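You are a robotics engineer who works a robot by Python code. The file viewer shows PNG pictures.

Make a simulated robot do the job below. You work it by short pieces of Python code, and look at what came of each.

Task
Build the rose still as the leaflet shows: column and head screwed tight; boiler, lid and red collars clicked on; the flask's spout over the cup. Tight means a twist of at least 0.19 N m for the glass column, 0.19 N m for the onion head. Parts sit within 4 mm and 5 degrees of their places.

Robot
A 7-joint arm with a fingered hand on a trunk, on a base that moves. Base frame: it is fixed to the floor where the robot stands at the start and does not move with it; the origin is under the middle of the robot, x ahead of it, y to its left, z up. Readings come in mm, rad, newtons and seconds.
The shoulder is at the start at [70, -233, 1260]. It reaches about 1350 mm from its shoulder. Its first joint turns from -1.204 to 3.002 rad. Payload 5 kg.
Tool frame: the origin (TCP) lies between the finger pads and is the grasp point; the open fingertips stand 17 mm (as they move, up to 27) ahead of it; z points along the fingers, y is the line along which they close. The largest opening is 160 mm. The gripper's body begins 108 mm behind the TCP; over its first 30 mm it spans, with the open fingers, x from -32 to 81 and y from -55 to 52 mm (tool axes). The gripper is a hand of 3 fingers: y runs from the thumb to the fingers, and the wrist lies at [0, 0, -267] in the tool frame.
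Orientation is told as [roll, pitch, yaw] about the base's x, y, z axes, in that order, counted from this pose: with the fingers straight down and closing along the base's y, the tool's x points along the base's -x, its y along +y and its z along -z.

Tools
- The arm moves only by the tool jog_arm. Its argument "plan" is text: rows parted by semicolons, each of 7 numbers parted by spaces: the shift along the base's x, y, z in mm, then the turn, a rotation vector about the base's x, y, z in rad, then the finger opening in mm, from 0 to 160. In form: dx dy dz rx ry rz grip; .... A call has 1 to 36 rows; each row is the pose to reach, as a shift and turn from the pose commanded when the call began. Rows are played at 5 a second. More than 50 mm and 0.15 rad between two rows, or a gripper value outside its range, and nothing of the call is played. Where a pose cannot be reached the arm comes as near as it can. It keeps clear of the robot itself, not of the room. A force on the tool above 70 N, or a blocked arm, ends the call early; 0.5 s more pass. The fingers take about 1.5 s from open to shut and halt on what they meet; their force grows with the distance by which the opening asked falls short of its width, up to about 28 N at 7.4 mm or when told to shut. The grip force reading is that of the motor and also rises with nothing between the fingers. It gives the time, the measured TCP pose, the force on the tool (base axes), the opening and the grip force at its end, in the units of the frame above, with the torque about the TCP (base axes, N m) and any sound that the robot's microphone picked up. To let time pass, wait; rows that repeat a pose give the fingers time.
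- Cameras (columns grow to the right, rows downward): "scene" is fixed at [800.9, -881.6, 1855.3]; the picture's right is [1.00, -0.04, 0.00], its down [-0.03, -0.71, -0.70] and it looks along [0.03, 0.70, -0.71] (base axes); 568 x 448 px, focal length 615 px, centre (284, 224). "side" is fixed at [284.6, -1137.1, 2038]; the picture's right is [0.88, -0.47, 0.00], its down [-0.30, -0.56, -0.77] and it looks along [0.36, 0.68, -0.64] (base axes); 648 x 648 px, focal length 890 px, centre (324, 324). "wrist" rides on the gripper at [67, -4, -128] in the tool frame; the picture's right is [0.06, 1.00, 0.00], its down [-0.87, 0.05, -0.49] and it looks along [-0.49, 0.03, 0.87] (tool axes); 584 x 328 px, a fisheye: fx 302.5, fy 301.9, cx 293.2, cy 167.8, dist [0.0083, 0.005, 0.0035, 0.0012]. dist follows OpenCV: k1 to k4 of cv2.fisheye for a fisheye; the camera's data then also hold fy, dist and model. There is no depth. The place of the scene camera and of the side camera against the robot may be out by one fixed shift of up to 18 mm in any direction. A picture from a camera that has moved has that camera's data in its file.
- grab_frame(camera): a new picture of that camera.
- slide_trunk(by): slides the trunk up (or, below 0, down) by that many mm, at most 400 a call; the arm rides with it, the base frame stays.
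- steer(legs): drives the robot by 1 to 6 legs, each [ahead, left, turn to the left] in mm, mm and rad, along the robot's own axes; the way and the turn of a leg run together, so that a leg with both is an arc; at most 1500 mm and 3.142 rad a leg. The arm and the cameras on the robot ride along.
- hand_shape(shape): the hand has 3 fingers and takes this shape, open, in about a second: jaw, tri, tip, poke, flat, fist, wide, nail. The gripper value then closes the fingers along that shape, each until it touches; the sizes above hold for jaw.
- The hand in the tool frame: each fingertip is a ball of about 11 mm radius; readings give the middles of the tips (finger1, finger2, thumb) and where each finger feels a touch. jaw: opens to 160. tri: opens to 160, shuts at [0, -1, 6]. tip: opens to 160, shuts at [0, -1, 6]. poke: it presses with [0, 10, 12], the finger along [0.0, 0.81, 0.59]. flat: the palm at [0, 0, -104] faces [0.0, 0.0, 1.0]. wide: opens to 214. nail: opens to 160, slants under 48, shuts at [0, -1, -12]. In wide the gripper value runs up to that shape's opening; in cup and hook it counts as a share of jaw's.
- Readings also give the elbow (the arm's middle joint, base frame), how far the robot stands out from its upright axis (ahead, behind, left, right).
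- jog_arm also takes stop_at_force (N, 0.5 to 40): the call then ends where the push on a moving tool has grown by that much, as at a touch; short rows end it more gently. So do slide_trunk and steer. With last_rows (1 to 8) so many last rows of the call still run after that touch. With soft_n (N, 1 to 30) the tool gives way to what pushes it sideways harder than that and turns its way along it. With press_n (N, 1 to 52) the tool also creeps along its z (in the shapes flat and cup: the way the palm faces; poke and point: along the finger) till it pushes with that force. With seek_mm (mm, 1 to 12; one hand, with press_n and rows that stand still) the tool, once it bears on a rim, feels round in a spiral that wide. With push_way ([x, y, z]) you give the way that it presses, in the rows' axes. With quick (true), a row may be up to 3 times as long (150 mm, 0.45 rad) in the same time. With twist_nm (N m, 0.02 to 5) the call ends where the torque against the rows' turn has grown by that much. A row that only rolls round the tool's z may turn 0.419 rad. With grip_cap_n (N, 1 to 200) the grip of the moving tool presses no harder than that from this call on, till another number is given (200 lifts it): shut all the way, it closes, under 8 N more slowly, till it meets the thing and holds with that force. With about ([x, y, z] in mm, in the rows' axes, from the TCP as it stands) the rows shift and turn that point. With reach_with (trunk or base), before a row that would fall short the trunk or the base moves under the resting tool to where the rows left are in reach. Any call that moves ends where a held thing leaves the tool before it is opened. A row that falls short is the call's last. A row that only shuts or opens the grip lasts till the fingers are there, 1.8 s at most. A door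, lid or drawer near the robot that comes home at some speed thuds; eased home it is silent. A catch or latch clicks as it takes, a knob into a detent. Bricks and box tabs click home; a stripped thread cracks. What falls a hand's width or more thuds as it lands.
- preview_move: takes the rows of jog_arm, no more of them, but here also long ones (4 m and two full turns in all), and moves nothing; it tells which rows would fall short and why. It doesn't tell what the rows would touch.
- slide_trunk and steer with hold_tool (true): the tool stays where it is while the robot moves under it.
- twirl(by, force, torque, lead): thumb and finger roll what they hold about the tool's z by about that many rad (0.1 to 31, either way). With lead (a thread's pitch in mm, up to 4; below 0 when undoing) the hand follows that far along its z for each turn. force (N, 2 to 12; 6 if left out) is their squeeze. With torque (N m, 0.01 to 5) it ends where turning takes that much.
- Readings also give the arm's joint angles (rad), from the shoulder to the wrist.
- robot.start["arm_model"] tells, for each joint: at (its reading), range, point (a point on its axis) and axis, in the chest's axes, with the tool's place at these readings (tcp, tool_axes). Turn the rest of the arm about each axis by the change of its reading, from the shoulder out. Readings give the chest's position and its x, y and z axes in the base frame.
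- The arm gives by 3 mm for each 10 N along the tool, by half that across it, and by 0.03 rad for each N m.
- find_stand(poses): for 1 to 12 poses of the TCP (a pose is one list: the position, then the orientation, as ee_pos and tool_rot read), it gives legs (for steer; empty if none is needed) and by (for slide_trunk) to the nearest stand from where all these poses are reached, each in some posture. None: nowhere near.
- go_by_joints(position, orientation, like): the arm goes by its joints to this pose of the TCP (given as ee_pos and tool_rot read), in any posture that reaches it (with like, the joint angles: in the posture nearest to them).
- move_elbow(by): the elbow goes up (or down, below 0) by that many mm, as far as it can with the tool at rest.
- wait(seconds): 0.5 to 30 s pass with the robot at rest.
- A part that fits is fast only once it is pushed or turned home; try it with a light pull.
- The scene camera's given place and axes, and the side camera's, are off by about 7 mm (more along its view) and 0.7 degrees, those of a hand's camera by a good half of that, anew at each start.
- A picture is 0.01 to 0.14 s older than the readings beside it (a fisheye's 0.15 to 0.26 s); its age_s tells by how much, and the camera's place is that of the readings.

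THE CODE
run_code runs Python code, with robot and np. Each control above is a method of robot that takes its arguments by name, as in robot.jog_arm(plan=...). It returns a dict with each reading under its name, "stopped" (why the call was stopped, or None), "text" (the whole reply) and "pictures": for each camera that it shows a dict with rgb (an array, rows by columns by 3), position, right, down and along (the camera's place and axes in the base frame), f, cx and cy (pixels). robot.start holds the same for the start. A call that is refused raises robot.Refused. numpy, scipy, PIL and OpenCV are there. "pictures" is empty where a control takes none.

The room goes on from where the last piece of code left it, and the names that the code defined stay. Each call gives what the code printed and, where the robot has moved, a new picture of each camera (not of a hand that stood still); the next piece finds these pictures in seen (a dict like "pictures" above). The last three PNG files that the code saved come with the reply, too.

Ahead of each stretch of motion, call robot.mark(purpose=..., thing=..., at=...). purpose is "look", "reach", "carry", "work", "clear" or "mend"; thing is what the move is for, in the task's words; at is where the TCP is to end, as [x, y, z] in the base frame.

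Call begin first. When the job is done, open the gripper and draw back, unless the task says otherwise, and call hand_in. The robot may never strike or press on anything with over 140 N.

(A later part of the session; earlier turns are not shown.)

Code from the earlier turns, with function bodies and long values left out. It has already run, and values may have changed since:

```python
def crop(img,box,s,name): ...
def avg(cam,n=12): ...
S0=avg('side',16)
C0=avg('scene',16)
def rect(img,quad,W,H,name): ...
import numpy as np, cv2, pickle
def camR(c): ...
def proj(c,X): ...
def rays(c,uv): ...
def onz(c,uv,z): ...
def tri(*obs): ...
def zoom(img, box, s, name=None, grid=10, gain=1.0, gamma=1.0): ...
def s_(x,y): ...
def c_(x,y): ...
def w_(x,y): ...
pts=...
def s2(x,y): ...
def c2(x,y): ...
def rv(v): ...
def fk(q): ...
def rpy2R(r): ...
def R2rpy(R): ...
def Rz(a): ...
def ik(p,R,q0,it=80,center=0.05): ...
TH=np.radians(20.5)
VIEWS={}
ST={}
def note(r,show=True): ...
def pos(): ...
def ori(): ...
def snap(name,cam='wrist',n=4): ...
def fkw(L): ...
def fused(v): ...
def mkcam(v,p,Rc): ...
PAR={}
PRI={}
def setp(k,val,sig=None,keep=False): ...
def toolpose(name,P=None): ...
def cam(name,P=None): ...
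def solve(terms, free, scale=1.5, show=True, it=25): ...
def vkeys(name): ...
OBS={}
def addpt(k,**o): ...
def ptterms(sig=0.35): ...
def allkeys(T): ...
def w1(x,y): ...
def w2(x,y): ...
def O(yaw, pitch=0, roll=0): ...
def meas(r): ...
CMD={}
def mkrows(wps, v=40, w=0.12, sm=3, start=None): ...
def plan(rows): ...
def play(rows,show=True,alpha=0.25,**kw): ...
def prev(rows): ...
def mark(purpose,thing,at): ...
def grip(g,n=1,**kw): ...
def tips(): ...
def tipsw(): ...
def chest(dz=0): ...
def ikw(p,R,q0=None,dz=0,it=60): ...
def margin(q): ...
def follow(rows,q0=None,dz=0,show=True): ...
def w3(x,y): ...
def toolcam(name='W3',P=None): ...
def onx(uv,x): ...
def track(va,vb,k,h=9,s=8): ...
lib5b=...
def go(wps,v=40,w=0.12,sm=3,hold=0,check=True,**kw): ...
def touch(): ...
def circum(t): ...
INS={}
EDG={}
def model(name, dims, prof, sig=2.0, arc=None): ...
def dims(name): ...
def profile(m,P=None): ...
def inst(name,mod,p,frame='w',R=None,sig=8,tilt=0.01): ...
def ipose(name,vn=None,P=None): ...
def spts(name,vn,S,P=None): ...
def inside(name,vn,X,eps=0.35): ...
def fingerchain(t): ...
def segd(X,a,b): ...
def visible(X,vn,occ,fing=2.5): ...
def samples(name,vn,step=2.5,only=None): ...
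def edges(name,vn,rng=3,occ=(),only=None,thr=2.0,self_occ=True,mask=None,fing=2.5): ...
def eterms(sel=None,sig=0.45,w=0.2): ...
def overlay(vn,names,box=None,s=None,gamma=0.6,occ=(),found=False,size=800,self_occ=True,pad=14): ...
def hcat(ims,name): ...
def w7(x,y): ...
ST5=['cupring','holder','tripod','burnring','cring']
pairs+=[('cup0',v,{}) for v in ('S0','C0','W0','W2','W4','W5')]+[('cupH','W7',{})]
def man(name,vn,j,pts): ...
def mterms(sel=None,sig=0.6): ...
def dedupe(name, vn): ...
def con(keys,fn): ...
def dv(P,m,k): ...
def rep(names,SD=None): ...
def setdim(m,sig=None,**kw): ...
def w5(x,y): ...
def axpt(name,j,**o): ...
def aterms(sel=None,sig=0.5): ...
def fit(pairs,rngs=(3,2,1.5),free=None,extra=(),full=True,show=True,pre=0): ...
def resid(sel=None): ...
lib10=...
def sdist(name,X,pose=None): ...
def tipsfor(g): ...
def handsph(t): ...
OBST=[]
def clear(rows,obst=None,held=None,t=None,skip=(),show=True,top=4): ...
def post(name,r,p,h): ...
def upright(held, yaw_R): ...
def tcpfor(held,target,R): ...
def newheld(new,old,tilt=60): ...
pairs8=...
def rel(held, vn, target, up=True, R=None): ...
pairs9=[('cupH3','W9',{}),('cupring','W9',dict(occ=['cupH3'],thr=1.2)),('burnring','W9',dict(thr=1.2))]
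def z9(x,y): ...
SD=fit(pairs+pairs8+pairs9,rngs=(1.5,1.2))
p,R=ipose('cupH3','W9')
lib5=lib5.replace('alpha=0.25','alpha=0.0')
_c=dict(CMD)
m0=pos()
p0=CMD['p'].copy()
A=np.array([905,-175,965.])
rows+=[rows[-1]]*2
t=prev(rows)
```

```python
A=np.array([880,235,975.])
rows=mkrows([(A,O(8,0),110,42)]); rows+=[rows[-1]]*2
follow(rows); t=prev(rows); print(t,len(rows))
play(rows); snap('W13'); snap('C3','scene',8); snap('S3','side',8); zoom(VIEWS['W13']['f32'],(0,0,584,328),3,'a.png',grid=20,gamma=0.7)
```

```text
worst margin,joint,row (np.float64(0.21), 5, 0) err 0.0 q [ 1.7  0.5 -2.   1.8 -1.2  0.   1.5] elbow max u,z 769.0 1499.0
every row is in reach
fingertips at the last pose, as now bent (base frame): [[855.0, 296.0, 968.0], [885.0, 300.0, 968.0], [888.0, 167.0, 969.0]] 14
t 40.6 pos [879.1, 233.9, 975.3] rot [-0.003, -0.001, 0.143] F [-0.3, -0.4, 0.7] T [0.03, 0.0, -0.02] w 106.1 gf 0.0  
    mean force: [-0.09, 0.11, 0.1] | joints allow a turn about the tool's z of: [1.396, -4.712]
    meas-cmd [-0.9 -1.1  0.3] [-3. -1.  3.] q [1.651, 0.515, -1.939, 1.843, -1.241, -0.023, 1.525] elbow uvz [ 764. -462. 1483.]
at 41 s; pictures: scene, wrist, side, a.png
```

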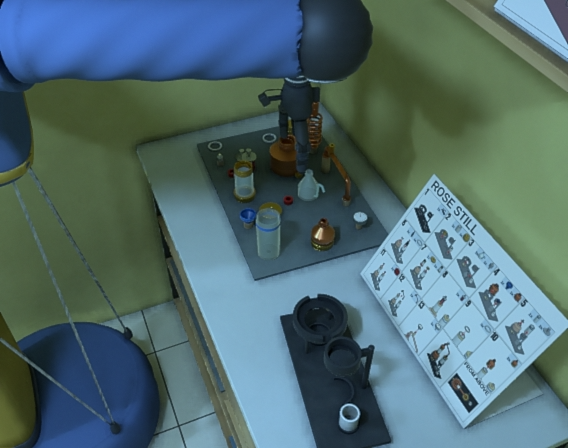

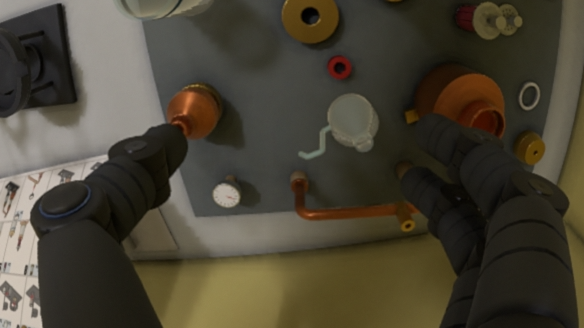

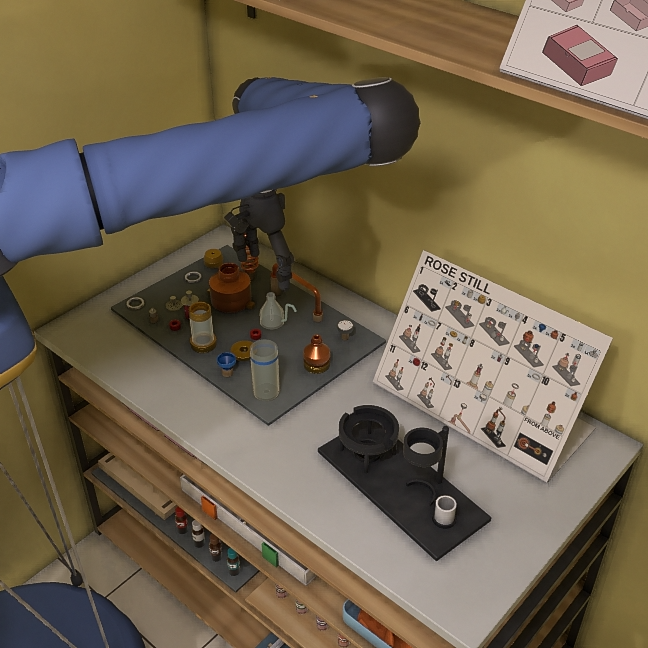

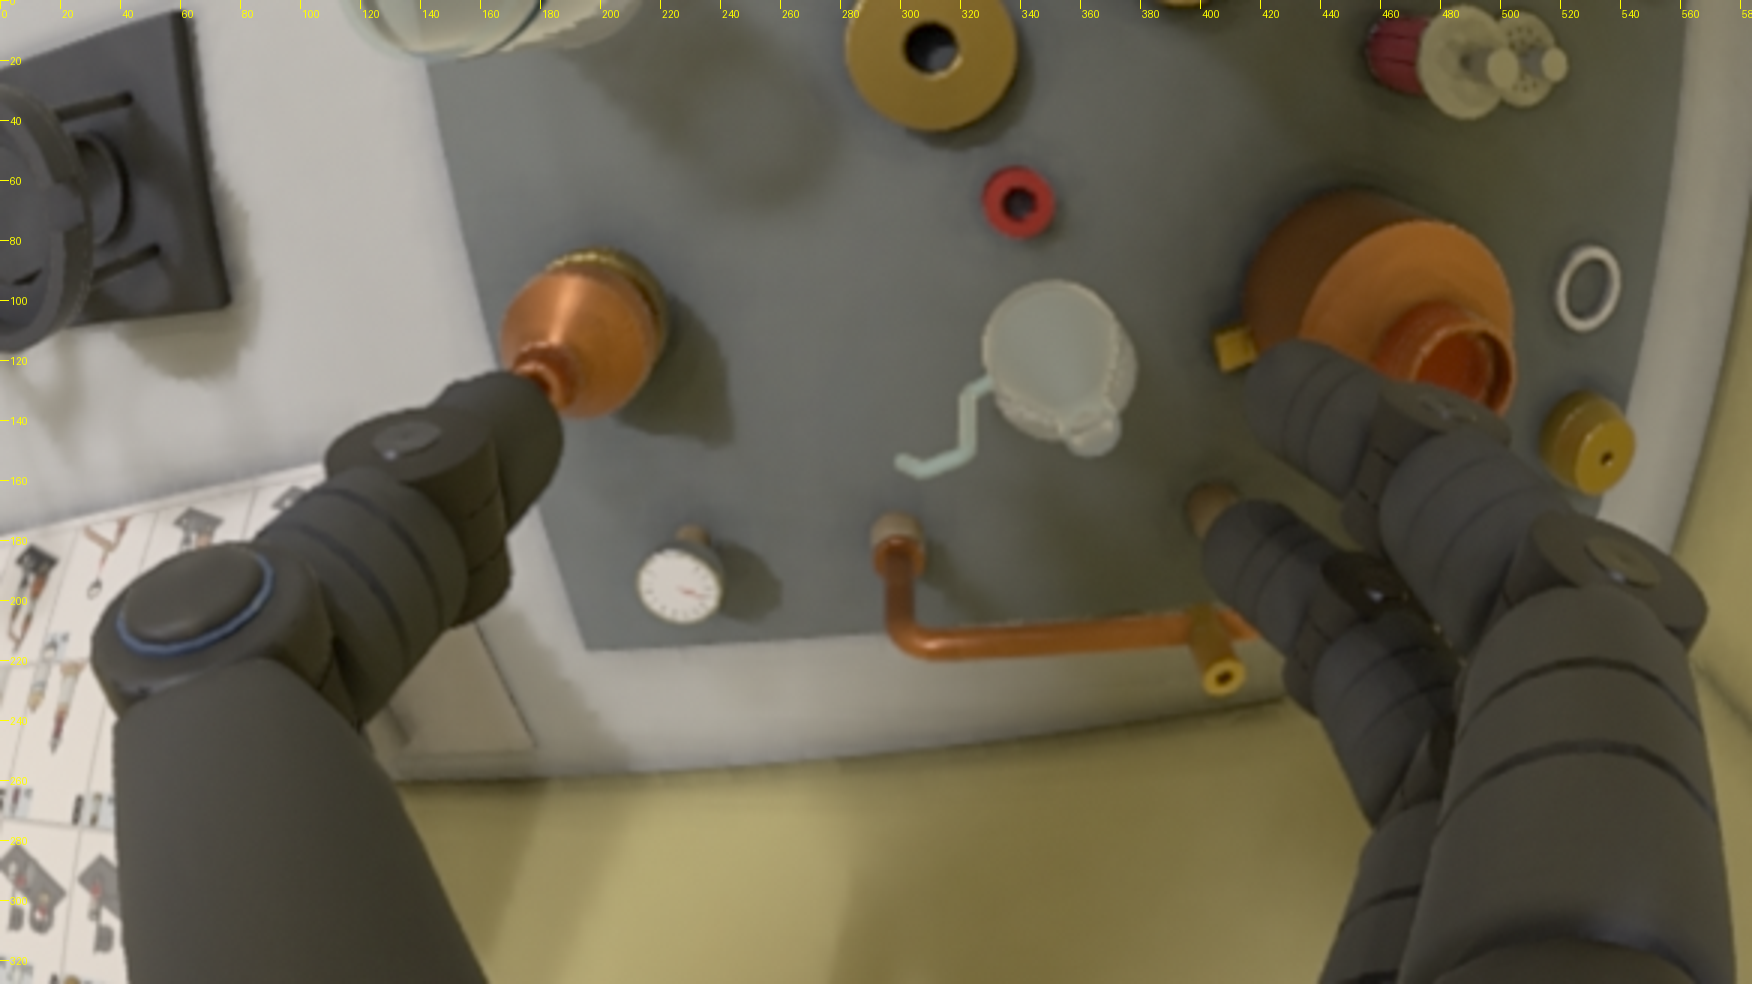

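```python
for k,a in [('collar2',(1021,204)),('lid',(932,49)),('flask',(1092,432)),('thermo',(679,586)),('socket',(1224,677)),('burner',(1606,458)),('ring2',(1589,289)),('basket',(1502,67)),('sieve',(1554,64)),('mat far R',(587,649))]: addpt(k,W13=w7(*a))
addpt('mat near R',W12=w7(1463,204)); addpt('mat far R',W12=w7(1183,816)); addpt('plate NL',W12=w7(1201,164))
pairs12=[(n,'W12',dict(occ=[o for o in ST5 if o!=n],thr=1.2)) for n in ('tripod','holder','burnring','cring')]+[('tripod','W13',dict(thr=1.2)),('burnring','W13',dict(thr=1.2,occ=['tripod']))]
man('holder','W12',2,[w7(293,262),w7(420,121),w7(553,265)]); man('holder','W12',3,[w7(311,265),w7(418,149),w7(534,265)])
man('tripod','W12',2,[w7(980,499),w7(860,455),w7(1100,462)]); man('tripod','W12',3,[w7(990,171),w7(829,320),w7(1143,300)])
# touch points on the held cup tie the hand camera to the tool
def touchcon(name,pts,r_fn,sig=0.6):
    def f(P):
        a=P['i:'+name]; R=INS[name]['R']@rv([a[3]/1000,a[4]/1000,0]); L=(np.array(pts)-a[:3])@R; d=np.hypot(L[:,0],L[:,1])-r_fn(P,L[:,2])
        return np.r_[(d-d.mean())/sig,(d.mean()+0.5)/0.7]
    con(['i:'+name,'d:'+INS[name]['mod']],f)
touchcon('cupH2',[[8.9,12.1,7.2],[-13,16.9,4.9],[-2.25,-16.5,5.1]],lambda P,z:dv(P,'cup','r'),0.35)
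SD=fit(pairs12,pre=2,rngs=(2,1.5)); SD=fit(pairs+pairs8+pairs9+pairs12,rngs=(1.5,1.2)); rep(ST5,SD); print(PAR['hand'],SD['hand'],PAR['zmat'],PAR['zplate'],PAR['v:W12'],PAR['v:W13'])
for k in OBS:
    if k in pts: print(k,PAR['p:'+k],end='; ')
zm=PAR['zmat'][0]
def P_(k): return [*PAR['p:'+k][:2],zm]
def H_(k): return PAR['p:'+k][2]-zm
model('burner',dict(r=23,h1=18,rt=19.5,h=H_('burner'),rh=3),'[(0,0),(r,0),(r,h1),(rt,h),(rh,h),(rh,h-15),(0,h-15)]'); inst('burner0','burner',P_('burner'))
model('boiler',dict(r=46,h1=60,rn=22.5,h2=75,h=H_('boiler'),ri=19),'[(0,0),(r,0),(r,h1),(rn,h2),(rn,h),(ri,h),(ri,h2),(0,h2)]',sig=4); inst('boiler0','boiler',P_('boiler'))
model('flask',dict(r=28,h1=24,rn=8.5,h2=68,h=H_('flask'),ri=6),'[(0,0),(r,0),(r,h1),(rn,h2),(rn,h),(ri,h),(ri,h2),(0,h2)]',sig=4); inst('flask0','flask',P_('flask'))
for n,k,j in (('burner0','burner',3),('boiler0','boiler',4),('flask0','flask',4)):
    axpt(n,j,**OBS.pop(k)); con(['i:'+n,'zmat'],lambda P,n=n:(P['i:'+n][2]-P['zmat'][0])/0.2)
hcat([overlay('S0',['boiler0'],size=450,pad=6),overlay('W13',['boiler0'],size=450,pad=6),overlay('W4',['boiler0'],size=450,pad=6),overlay('S0',['flask0'],size=450,pad=6)],'a.png')
hcat([overlay('S0',['burner0'],size=350,pad=6),overlay('W4',['burner0'],size=350,pad=6),overlay('W5',['burner0'],size=350,pad=6),overlay('W13',['flask0'],size=350,pad=6),overlay('W4',['flask0'],size=350,pad=6)],'b.png')
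```

```text
rms 0.87 n 4180 it 3
rms 0.84 n 4194 it 3
cupring [ 949.3 -344.9  761.4   -0.     0. ] [0.5 0.6 1.4 0.  0. ] {'r': 21.6, 'ri': 18.9, 'h': 6.4}
holder [ 936.2 -278.4  905.9    0.    -0. ] [0.5 0.6 1.4 0.  0. ] {'r': 33.6, 'ri': 28.6, 'rl': 23.1, 'h': 28.5, 't': 1.8}
tripod [ 909.3 -141.6  832.3   -0.    -0. ] [0.5 0.5 1.4 0.  0. ] {'r': 56.6, 'ri': 48.3, 'rl': 31.8, 'h': 18.4, 'd': 13.0}
burnring [ 909.3 -141.6  761.4    0.    -0. ] [0.5 0.5 1.4 0.  0. ] {'r': 28.0, 'ri': 24.2, 'h': 7.1}
cring [ 936.2 -278.4  761.4   -0.    -0. ] [0.5 0.6 1.4 0.  0. ] {'r': 32.4, 'ri': 28.3, 'h': 6.9}
[-0.4 -4.   7.5 -0.6 -8.7 -2.9] [0.6 0.3 1.4 1.  1.2 1. ] [757.4] [761.4] [ 0.  -0.3  0.3  0.4 -0.5 -0.6] [-1.5  0.1 -1.1 -1.1  1.3 -1. ]
mat near L [610.1 536.3 753.7]; mat near R [774.6  20.1 756.5]; mat far L [950.9 644.5 756.9]; ring1 [664.5 516.5 761.9]; ring2 [821.6 548.9 762.3]; burner [889.8 583.4 788.8]; wick [681.8 437.5 793.3]; sieve [741.6 468.3 782.6]; basket [762.1 409.2 830.9]; collar1 [716.4 392.5 769.9]; collar2 [863.6 277.5 771.5]; column [750.7 308.4 861. ]; boiler [866.9 422.4 853.8]; coil [944.8 485.  929.3]; flask [918.2 307.2 837. ]; funnel [760.7 194.9 799.3]; lid [816.  234.2 773.6]; jar [808.6 104.2 882.9]; head [939.8 129.5 837.7]; thermo [1037.2  178.5  795.6]; socket [980.6 370.6 872.2];
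at 41 s; pictures: a.png, b.png
```

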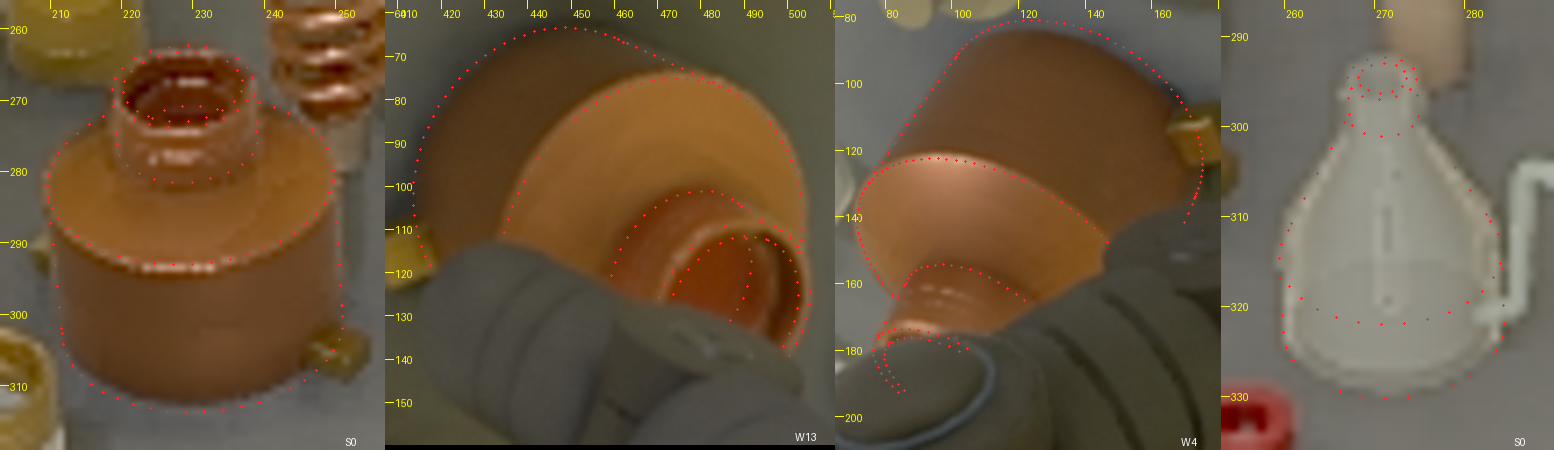

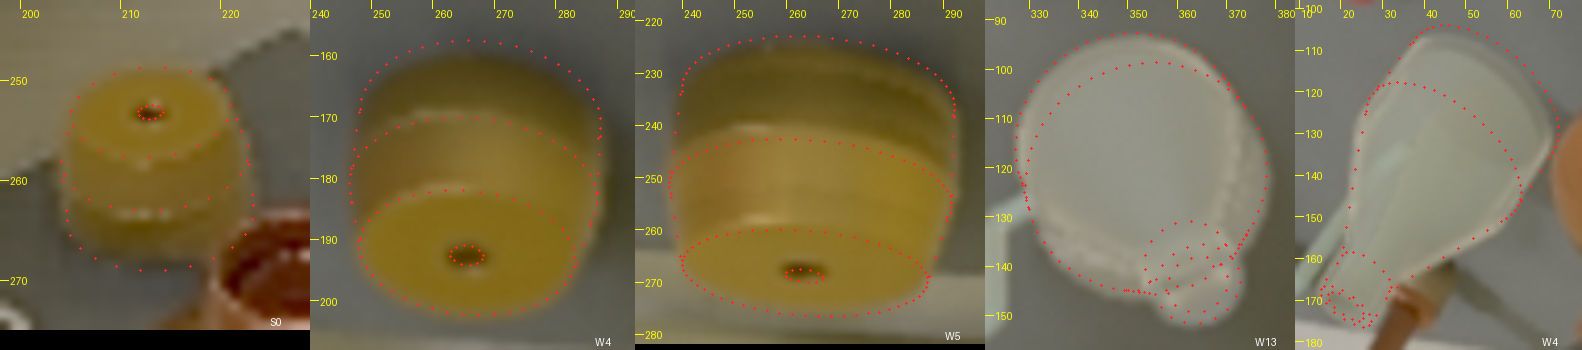

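```python
model('burner',dict(rb=21.5,r=23,h1=16,rt=19.5,h=31,rh=3),'[(0,0),(rb,0),(r,h1),(rt,h),(rh,h),(rh,h-15),(0,h-15)]')
model('flask',dict(rb=26,r=28,h1=24,rn=8.5,h2=68,h=80,ri=6),'[(0,0),(rb,0),(r,h1),(rn,h2),(rn,h),(ri,h),(ri,h2),(0,h2)]',sig=3)
setdim('boiler',r=45)
pb=[('burner0',v,dict(occ=['boiler0'],only=[1,2,3,4])) for v in ('S0','C0','W0','W2','W4','W5','W13')]
pb+=[('boiler0',v,dict(only=[1,2,3,4,5])) for v in ('S0','C0','W2','W4','W5','W13')]
pb+=[('flask0',v,dict(only=[1,-1,-2,-3,4],occ=['boiler0'])) for v in ('S0','C0','W2','W4','W13')]
SD=fit(pb,pre=1,rngs=(3,3,2,1.5)); rep(['burner0','boiler0','flask0'],SD); print(PAR['hand'],PAR['zmat'],PAR['zplate'])
resid(lambda a,b:a in('burner0','boiler0','flask0'))
hcat([overlay('S0',['burner0'],size=300,pad=6),overlay('W4',['burner0'],size=300,pad=6),overlay('W5',['burner0'],size=300,pad=6),overlay('S0',['flask0'],size=300,pad=6),overlay('W4',['flask0'],size=300,pad=6),overlay('W4',['boiler0'],size=300,pad=6)],'b.png')
zm=PAR['zmat'][0]
for k,r in (('coil',22),('column',29),('jar',29),('lid',30),('head',28),('thermo',18),('funnel',21),('basket',19),('sieve',19),('wick',9),('collar1',13),('collar2',13),('ring1',21),('ring2',21)):
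    post('o_'+k,r,P_(k),H_(k)+1)
model('o_coil',dict(h=H_('coil')),'[(0,0),(22,0),(22,h-42),(8,h-42),(8,h),(0,h)]')
model('o_head',dict(h=H_('head')),'[(0,0),(28,0),(28,38),(10,h-15),(10,h),(0,h)]')
model('o_basket',dict(h=H_('basket')),'[(0,0),(14,0),(14,h-26),(19,h-26),(19,h-22),(7,h-22),(7,h),(0,h)]')
model('o_sieve',dict(h=H_('sieve')),'[(0,0),(19,0),(19,3),(7,3),(7,h),(0,h)]')
addpt('pipeA',S0=(110+826/5,205+352/5),W1=w1(563,1090),C0=c_(847,425)); addpt('pipeB',S0=(110+1040/5,205+543/5),W13=w7(899,556),C0=c_(969,680),W1=w1(259,1082))
addpt('spout tip',S0=(110+929/5,205+531/5),W13=w7(900,461),C0=c_(837,643),W1=w1(170,1020))
addpt('spout top',S0=(110+887/5,205+499/5),W13=w7(968,455),C0=c_(797,594))
addpt('spout foot',S0=(110+877/5,205+577/5),W13=w7(968,393),C0=c_(793,668))
T=ptterms(); solve(T,['p:'+k for k in ('pipeA','pipeB','spout tip','spout top','spout foot')])
for k in ('pipeA','pipeB','socket','spout tip','spout top','spout foot'): print(k,PAR['p:'+k],PAR['p:'+k]-PAR['i:flask0'][:3])
a,b=PAR['p:pipeA'],PAR['p:pipeB']; PIPE=[]
for i,s in enumerate(np.linspace(0,1,8)): post('o_pipe%d'%i,11,[*(a+(b-a)*s)[:2],zm],(115 if i==1 else 100)); PIPE.append('o_pipe%d'%i)
OBST+=['o_'+k for k in ('coil','column','jar','lid','head','thermo','funnel','basket','sieve','wick','collar1','collar2','ring1','ring2')]+PIPE+['burner0','boiler0','flask0']
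```

```text
rms 0.88 n 5636 it 3
burner0 [890.1 583.6 759.4   0.    0. ] [0.7 0.5 1.3 0.  0. ] {'rb': 22.9, 'r': 24.1, 'h1': 14.5, 'rt': 20.0, 'h': 28.8, 'rh': 3.4}
boiler0 [867.4 423.  761.3   0.   -0. ] [0.6 0.4 1.3 0.  0. ] {'r': 47.3, 'h1': 55.0, 'rn': 23.7, 'h2': 68.5, 'h': 92.2, 'ri': 20.3}
flask0 [918.  307.3 759.3  -0.   -0. ] [0.5 0.5 1.3 0.  0. ] {'rb': 27.4, 'r': 27.2, 'h1': 27.1, 'rn': 9.5, 'h2': 63.8, 'h': 77.8, 'ri': 6.0}
[-1.3 -3.8  7.6 -1.  -7.  -2.3] [759.4] [761.1]
burner0/S0 n53/61 0.26; burner0/C0 n43/51 0.37; burner0/W0 n56/64 0.34; burner0/W2 n65/85 0.36; burner0/W4 n98/123 0.39; burner0/W5 n132/155 0.42; burner0/W13 n54/62 0.29; boiler0/S0 n112/144 0.42; boiler0/C0 n90/122 0.48; boiler0/W2 n145/194 0.53; boiler0/W4 n129/155 0.46; boiler0/W5 n99/134 0.80; boiler0/W13 n125/145 0.46; flask0/S0 n42/44 0.41; flask0/C0 n31/38 0.36; flask0/W2 n45/53 0.41; flask0/W4 n64/71 0.41; flask0/W13 n56/66 0.36; 
rms 0.81 n 34 it 4
pipeA [971.5 398.8 813.1] [53.4 91.5 53.8]
pipeB [1014.6  266.4  777.8] [ 96.5 -40.9  18.5]
socket [980.8 371.  871.8] [ 62.7  63.7 112.4]
spout tip [952.8 252.7 814.9] [ 34.7 -54.6  55.6]
spout top [941.1 273.1 824.2] [ 23.  -34.2  64.9]
spout foot [937.  276.  778.9] [ 19.  -31.3  19.5]
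at 41 s; pictures: b.png
```

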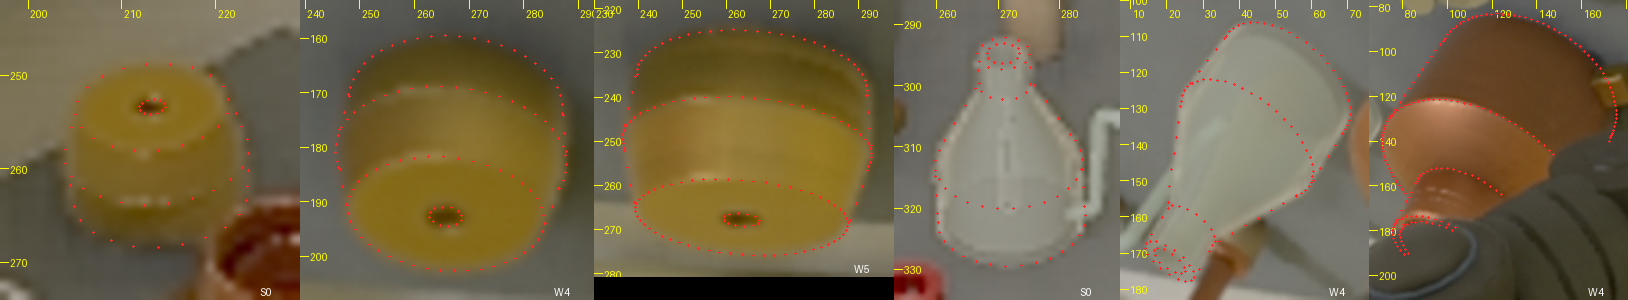

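```python
b=PAR['i:burner0'][:3]; top=b[2]+dv(PAR,'burner','h'); tcp=np.array([b[0],b[1],top-1+5.5]); Rg=O(-18,0)
rows=mkrows([([868,520,985],O(-10,0),80,42),(tcp+[0,3,150],Rg,62,30),(tcp+[0,0,55],Rg,60,25)]); rows+=[rows[-1]]*2
clear(rows); clear([(tcp,Rg,60)]); follow(rows); t=prev(rows+[(tcp,Rg,60)]); print(t,len(rows))
```

```text
clear: [('o_coil', (47.3, 'thb', 17)), ('burner0', (47.4, 'thc', 17)), ('wallL', (60.4, 'f1a', 11)), ('boiler0', (66.2, 'thb', 17))]
clear: [('burner0', (9.0, 'thc', 0)), ('floor', (15.7, 'f1c', 0)), ('o_ring2', (31.8, 'thc', 0)), ('o_coil', (40.2, 'palm', 0))]
worst margin,joint,row (np.float64(0.22), 2, 15) err 0.0 q [ 1.4 -0.2 -1.9  0.9 -1.2  0.1  1.8] elbow max u,z 822.0 1504.0
every row is in reach
fingertips at the last pose, as now bent (base frame): [[895.0, 649.0, 786.0], [924.0, 640.0, 786.0], [868.0, 519.0, 787.0]] 18
at 41 s; pictures: scene, wrist, side
```

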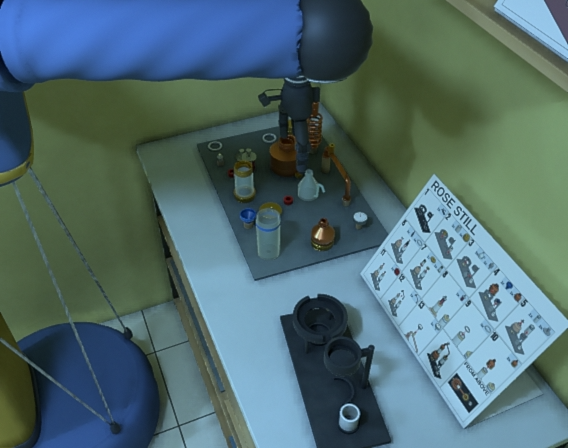

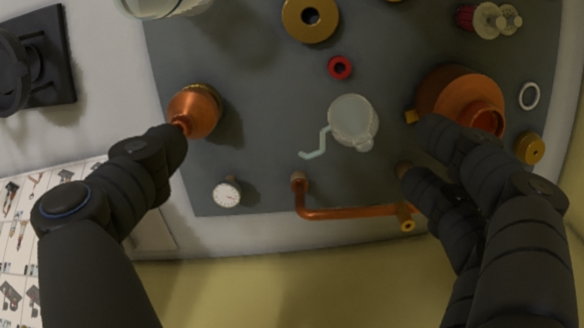

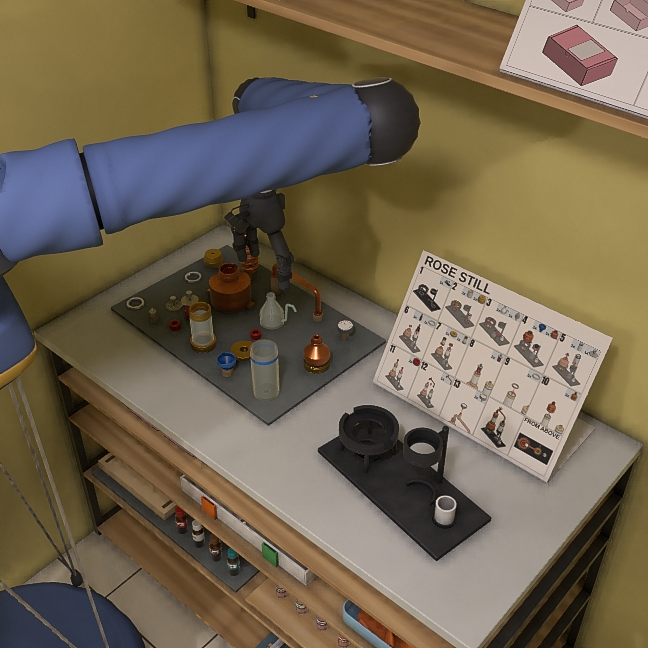

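```python
hcat([zoom(S0['f32'],(225,0,345,60),6,grid=10),zoom(S0['f32'],(560,80,648,150),5,grid=10),zoom(C0['f32'],(435,0,568,100),4.5,grid=10)],'a.png')
def onu(c,uv,u):
    d=rays(c,uv)[0]; n=Rz(TH)[:,0]; return c['position']+d*(u-c['position']@n)/(d@n)
print('bracket',Rz(-TH)@onu(cam('S0'),(251,18),1205))
print('corner',Rz(-TH)@tri((cam('S0'),(500,69)),(cam('C0'),(495,8)))[0])
print('wall foot',Rz(-TH)@onz(cam('W13'),w7(800,760),754),Rz(-TH)@onz(cam('W3'),w3(863,577),754))
```

```text
bracket [1205.   230.7 1327.3]
corner [ 976.8 -530.1 1502.4]
wall foot [1180.7 -178.1  754. ] [1177.3  357.7  754. ]
at 41 s; pictures: a.png
```

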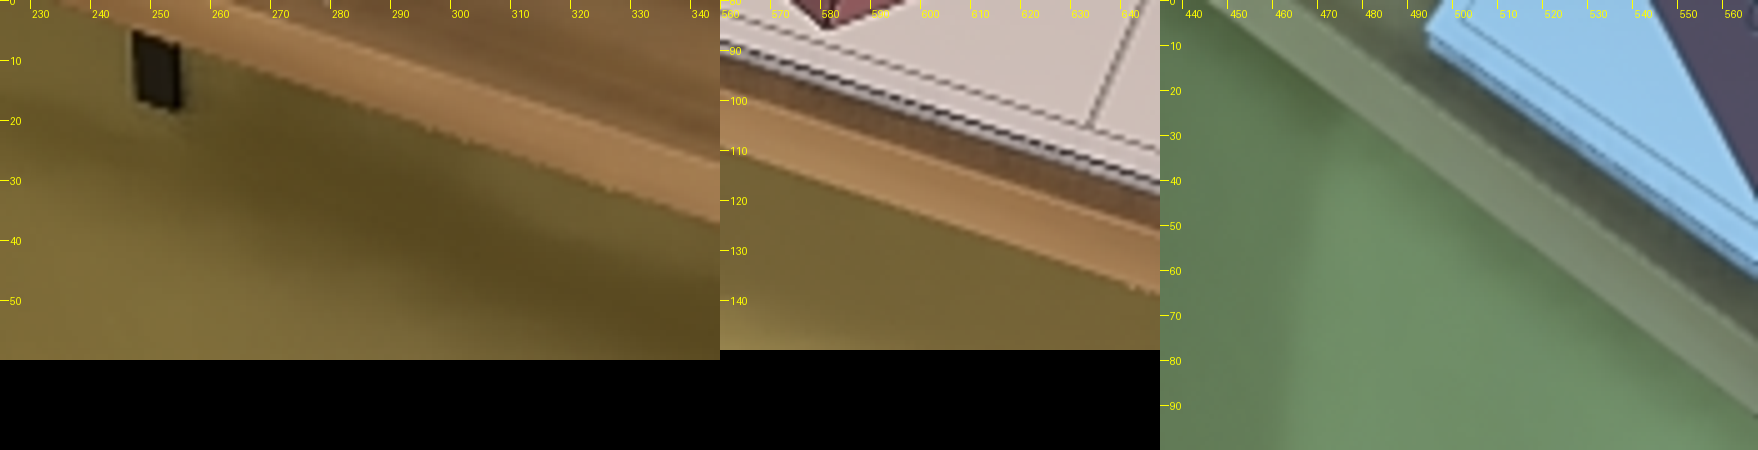

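```python
def line2(c1,a,c2,b):
    n1=np.cross(*rays(c1,a)); n2=np.cross(*rays(c2,b)); out=[]
    for v in (-500,-100):
        out.append(Rz(-TH)@np.linalg.solve(np.array([n1,n2,Rz(TH)[:,1]]),[n1@c1['position'],n2@c2['position'],v]))
    return out
print(line2(cam('S0'),[(265,0),(648,127)],cam('C0'),[(461,0),(568,76)]))
print(line2(cam('S0'),[(234,0),(648,139)],cam('C0'),[(445,0),(568,92)]))
lib10=lib10.replace("378-U","358-U"); open('lib10.py','w').write(lib10); _o=list(OBST); exec(lib10); OBST[:]=_o
lib11=r'''
SHELF=(955,1478,1502)
def follow(rows,q0=None,dz=0,show=True):
    q=np.array(ST['joint angles'] if q0 is None else q0); worst=(9,None); em=0; sh=(999,); 
    for i,(p,R,g) in enumerate(rows):
        q,e,er,P=ikw(p,R,q,dz,it=25); m=margin(q); em=max(em,e); U=P@Rz(TH)
        if m.min()<worst[0]: worst=(round(float(m.min()),2),int(m.argmin())+1,i)
        for a,b in ((3,4),(4,5)):
            X=U[a]+np.linspace(0,1,20)[:,None]*(U[b]-U[a]); r=np.linspace(70,55,20) if a==3 else 55
            d=(np.hypot(np.maximum(SHELF[0]-X[:,0],0),np.maximum(np.maximum(SHELF[1]-X[:,2],X[:,2]-1900),0))-r).min()
            if d<sh[0]: sh=(round(float(d)),i)
    if show: print('joint margin',worst,'err',round(em,1),'q',q.round(2),'shelf',sh)
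    return worst[0],em,sh[0]
def run(wps,v=40,w=0.12,sm=3,hold=0,held=None,skip=(),minc=3,pre=0,dry=False,t=None,**kw):
    rows=mkrows(wps,v,w,sm); rows=[(CMD['p'],CMD['R'],CMD['g'])]*pre+rows+[rows[-1]]*hold
    b=clear(rows,held=held,skip=skip,t=t); m,e,sh=follow(rows)
    if dry: print(len(rows),'rows'); return rows
    if b[0][1][0]<minc or sh<20: raise RuntimeError('clearance')
    while rows:
        n=36 if len(rows)<=36 or len(rows)>44 else len(rows)//2
        if np.linalg.norm(rows[:n][-1][0]-CMD['p'])>60 or m<0.1:
            tx=prev(rows[:n])
            if not tx.startswith('every'): print('PREVIEW',tx); raise RuntimeError('preview')
        r=play(rows[:n],**kw); rows=rows[n:]
        if r['stopped']: break
    return r
'''
open('lib11.py','w').write(lib11); exec(lib11)
w=[([862,400,950],O(-5,0),75,42),([865,560,925],Rg,62,36),(tcp+[0,0,55],Rg,60,25)]
run(w,hold=2,dry=True);
```

```text
[array([ 943.7, -500. , 1506.1]), array([ 907.2, -100. , 1525.9])]
[array([ 956.9, -500. , 1482.5]), array([ 945.5, -100. , 1488.6])]
clear: [('o_coil', (40.2, 'f2c', 6)), ('wallL', (42.7, 'f1a', 15)), ('burner0', (47.4, 'thc', 15)), ('boiler0', (66.1, 'thc', 7))]
joint margin (0.22, 2, 13) err 0.0 q [ 1.4 -0.2 -1.9  0.9 -1.2  0.1  1.8] shelf (45, 5)
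16 rows
at 41 s; pictures: none, as the robot has not moved
```

```python
SHELF=(945,1480,1510)
mark('reach','burner',tcp)
run(w,hold=2); snap('W14')
p14=[('burner0','W14',dict(only=[1,2,3,4]))]
hcat([overlay('W14',['burner0'],size=500,pad=12),zoom(VIEWS['W14']['f32'],(0,0,584,328),2,grid=20,gamma=0.7)],'a.png')
```

```text
clear: [('o_coil', (40.2, 'f2c', 6)), ('wallL', (42.7, 'f1a', 15)), ('burner0', (47.4, 'thc', 15)), ('boiler0', (66.1, 'thc', 7))]
joint margin (0.22, 2, 13) err 0.0 q [ 1.4 -0.2 -1.9  0.9 -1.2  0.1  1.8] shelf (38, 5)
t 44.6 pos [890.3, 582.5, 846.2] rot [0.001, 0.005, -0.312] F [-0.3, -0.3, 0.4] T [0.05, 0.02, 0.0] w 59.6 gf 0.1  
    mean force: [0.21, -0.09, -0.07] | joints allow a turn about the tool's z of: [1.396, -5.236]
    meas-cmd [ 0.2 -1.1 -1.5] [2. 4. 2.] q [1.445, -0.162, -1.99, 0.92, -1.173, 0.136, 1.803] elbow uvz [ 802.  -91. 1368.]
at 45 s; pictures: scene, wrist, side, a.png
```

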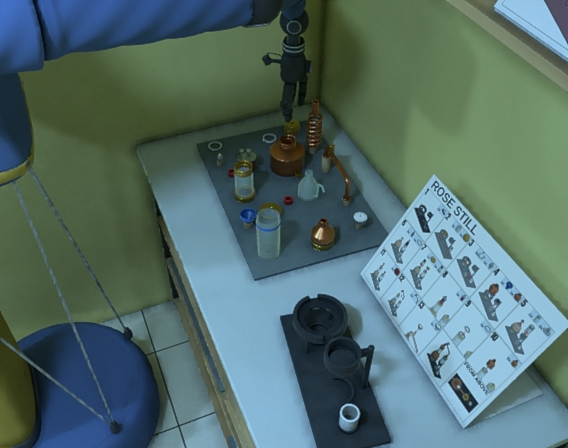

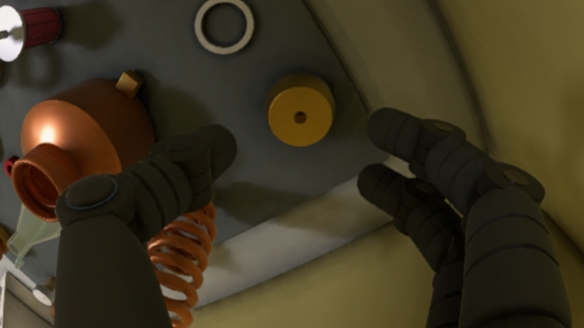

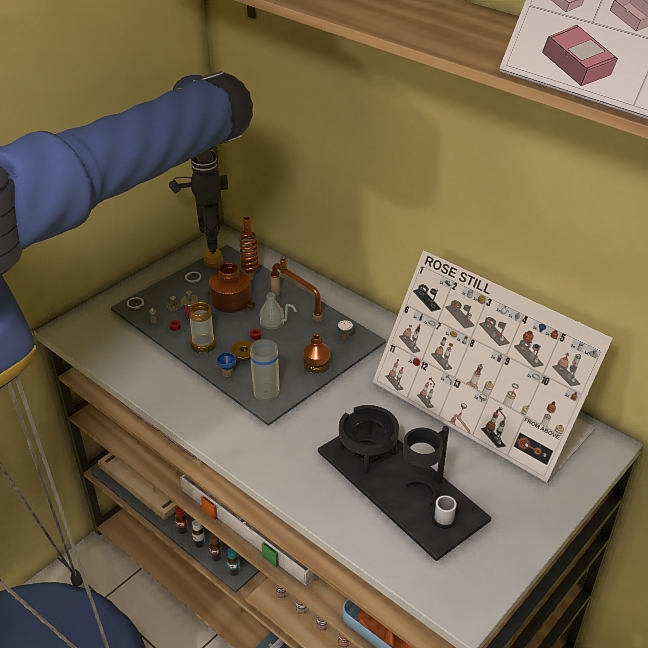

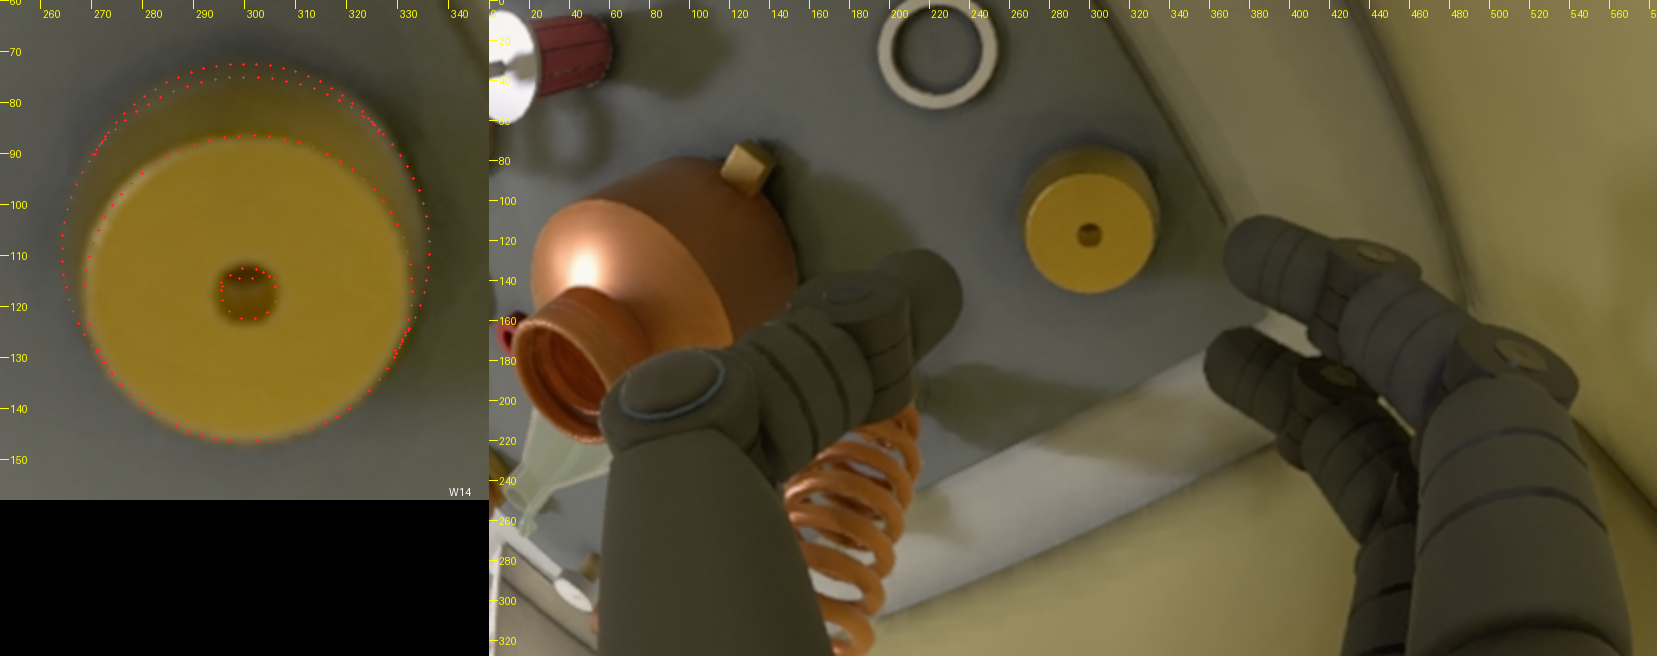

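```python
setdim('burner',rh=4)
SD=fit(p14+pb,rngs=(2,1.5)); rep(['burner0'],SD); print(PAR['hand'],PAR['v:W14'])
def cmdfor(vn,p,R):
    # command that brings the true tool to (p,R), judged from picture vn (CMD as it was then)
    tp,tR=toolpose(vn); cp,cR=VIEWS[vn].get('cmd',(CMD['p'],CMD['R'])); return cp+np.array(p)-tp,R@tR.T@cR
_snap=snap
def snap(name,cam='wrist',n=4):
    q=_snap(name,cam,n); q['cmd']=(CMD['p'].copy(),CMD['R'].copy()); return q
b=PAR['i:burner0'][:3]; top=b[2]+dv(PAR,'burner','h'); tcp=np.array([b[0],b[1],top-1.5])-Rg@[0,1.9,5.5]
p,R=cmdfor('W14',tcp,Rg); print(p,tcp)
run([(p,R,54,14)],hold=1,skip=['burner0']); snap('W15')
r=grip(0,3,grip_cap_n=14); print(tips()); snap('W16')
hcat([overlay('W15',['burner0'],size=600,pad=30),overlay('W16',['burner0'],size=600,pad=30)],'a.png')
```

```text
rms 0.87 n 5816 it 3
burner0 [889.9 583.5 759.6   0.    0. ] [0.6 0.5 1.3 0.  0. ] {'rb': 23.0, 'r': 24.0, 'h1': 14.3, 'rt': 20.0, 'h': 28.8, 'rh': 3.7}
[-1.2 -3.7  7.6 -0.7 -7.2 -2.3] [ 0.   0.2  0.1 -0.2 -0.1  0. ]
[889.5 582.9 794.6] [889.4 581.7 792.4]
clear: [('floor', (17.5, 'f1c', 6)), ('o_ring2', (32.9, 'thc', 5)), ('o_coil', (41.6, 'palm', 5)), ('wallL', (42.7, 'f1a', 0))]
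joint margin (0.21, 2, 4) err 0.0 q [ 1.3 -0.2 -1.9  0.8 -1.2  0.   1.7] shelf (119, 0)
t 46.1 pos [888.6, 581.9, 793.0] rot [0.001, 0.0, -0.32] F [0.2, -0.1, -0.5] T [0.02, 0.0, 0.0] w 54.5 gf 0.0  
    joints allow a turn about the tool's z of: [1.571, -5.061]
    meas-cmd [-0.9 -1.  -1.6] [ 3.  6. -3.] q [1.389, -0.195, -2.044, 0.841, -1.119, 0.14, 1.789] elbow uvz [ 791.  -71. 1332.]
t 48.0 pos [889.0, 581.6, 793.2] rot [0.001, -0.002, -0.322] F [0.1, -0.7, 0.2] T [0.02, 0.01, -0.02] w 32.9 gf 14.1  
    mean force: [0.15, 0.09, 0.22] | touch: [[11.8, 19.4, 8.6], [-11.8, 20.0, 8.5], [0.0, -18.5, 7.1]] | joints allow a turn about the tool's z of: [1.571, -5.061]
    meas-cmd [-0.5 -1.3 -1.4] [ 2.  4. -5.] q [1.389, -0.195, -2.042, 0.845, -1.119, 0.138, 1.789] elbow uvz [ 791.  -71. 1332.]
[[ 14.9  27.7   5.8]
 [-14.5  26.1   6.3]
 [ -0.2 -27.1   4. ]]
at 48 s; pictures: scene, wrist, side, a.png
```

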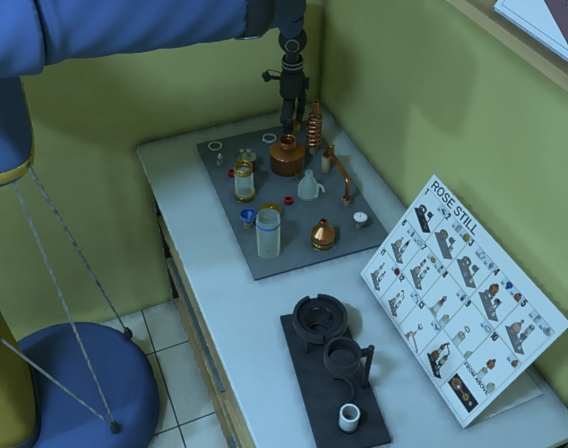

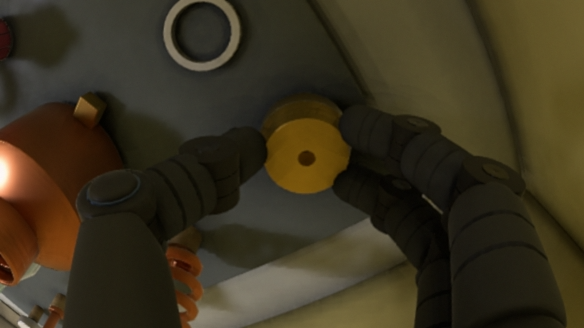

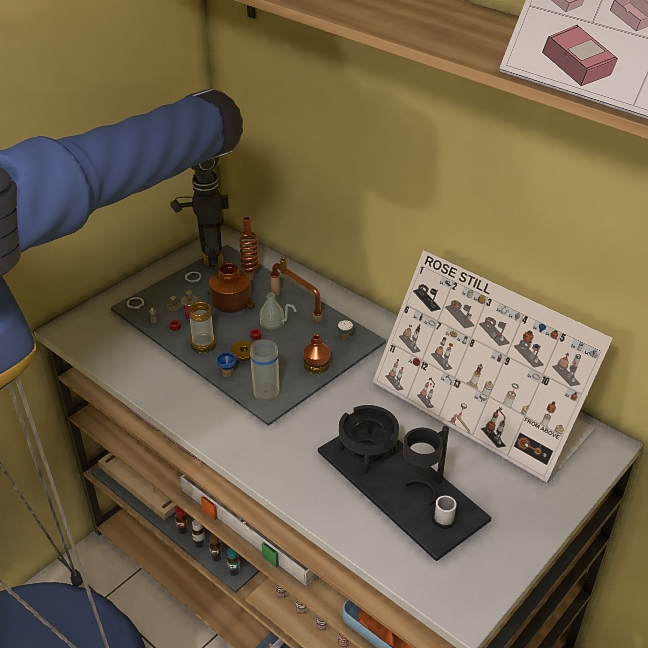

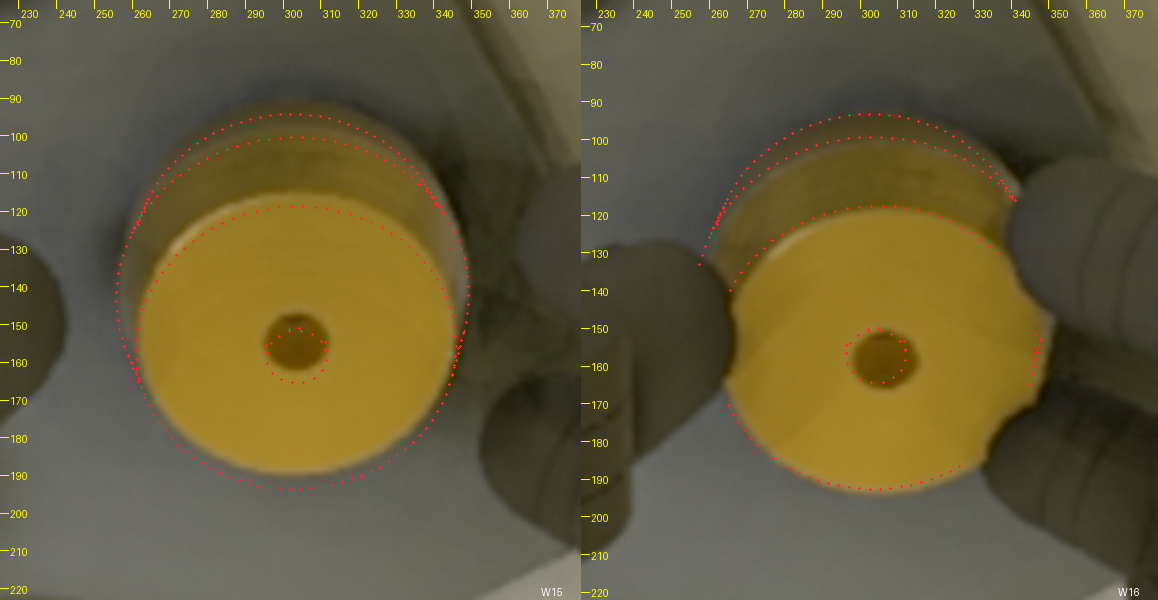

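```python
def take(new,old,vn,tilt=25,zsig=0.7):
    p,R=toolpose(vn); q,Rq=ipose(old,vn); inst(new,INS[old]['mod'],R.T@(q-p),frame='t',R=R.T@Rq,tilt=tilt); PRI['i:'+new][1][:3]=[3,3,zsig]
    if old in OBST: OBST.remove(old)
take('burnerH','burner0','W16')
SD=fit([('burnerH','W16',dict(only=[1,2,3,4]))],full=False,free=['i:burnerH']); rep(['burnerH'],SD)
T0=PAR['i:tripod'][:3]; Rp=O(5,0); pp=tcpfor('burnerH',[T0[0],T0[1],805.5],Rp); print(pp)
clear([(pp,Rp,0)],held='burnerH')
p0=CMD['p'].copy(); mark('carry','burner',pp)
run([(p0+[0,0,30],None,None,14),([866,575,900],None,None,32),([850,420,935],O(-8,0),None,42),([880,60,935],Rp,None,45),(pp+[0,20,80],Rp,None,42),(pp+[0,0,30],Rp,None,20)],hold=3,held='burnerH',minc=-1)
snap('W17'); print(tips())
```

```text
rms 0.96 n 130 it 3
burnerH [ 0.2  2.6 32.5  1.6 16.7] [0.2 0.2 0.3 8.4 5.2] {'rb': 23.0, 'r': 24.0, 'h1': 14.3, 'rt': 20.0, 'h': 28.8, 'rh': 3.7}
[ 909.8 -143.7  838. ]
clear: [('tripod', (0.8, 'f1c', 0)), ('tripod*', (7.6, 'held', 0)), ('holder', (25.2, 'tha', 0)), ('floor*', (45.1, 'held', 0))]
clear: [('floor*', (1.8, 'held', 0)), ('floor', (17.3, 'f2c', 0)), ('tripod*', (18.2, 'held', 25)), ('o_jar*', (24.2, 'held', 16))]
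joint margin (0.22, 2, 0) err 0.0 q [ 1.4  1.2 -1.9  1.9 -1.2 -0.2  1. ] shelf (46, 8)
t 49.7 pos [871.9, 571.7, 876.5] rot [0.0, -0.01, -0.314] F [-0.3, 0.1, 0.7] T [-0.06, 0.01, 0.0] w 11.2 gf 0.1 STOP: stopped in row 7: the held thing left the tool; the commanded pose is now the measured one
    joints allow a turn about the tool's z of: [1.222, -5.236] | stopped in row 7: the held thing left the tool; the commanded pose is now the measured one
    meas-cmd [-37.9 715.4   8.5] [  -1.  -10. -401.] q [1.496, -0.119, -1.97, 1.068, -1.19, 0.103, 1.894] elbow uvz [ 811. -115. 1393.]
[[ 15.4  16.4   5.8]
 [-15.4  15.3   6.3]
 [  0.1 -16.3   4.5]]
at 50 s; pictures: scene, wrist, side
```

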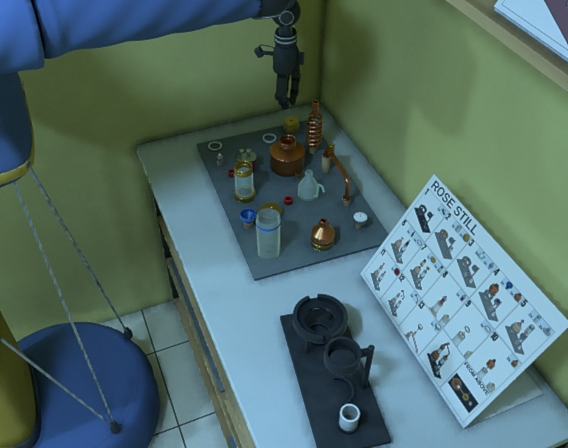

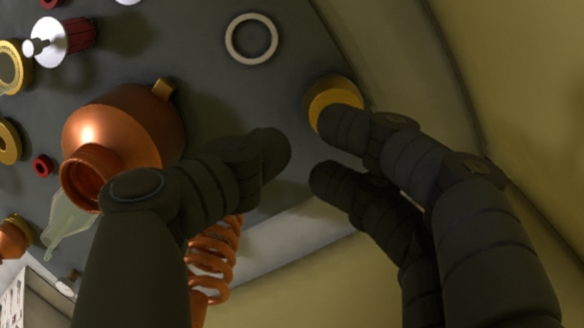

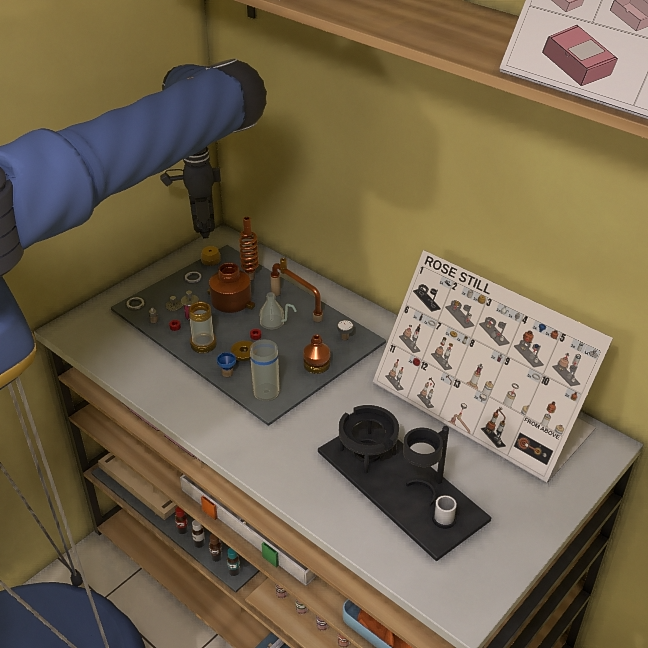

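```python
snap('S4','side',8); snap('C4','scene',8)
inst('burner1','burner',PAR['i:burner0'][:3]+[-3,8,0],sig=[8,8,0.1]); INS.pop('burnerH'); EDG.pop(('burnerH','W16'))
hcat([overlay('W17',['burner1'],size=500,pad=20),overlay('S4',['burner1'],size=500,pad=8),overlay('C4',['burner1'],size=500,pad=8)],'a.png')
```

```text
at 50 s; pictures: a.png
```

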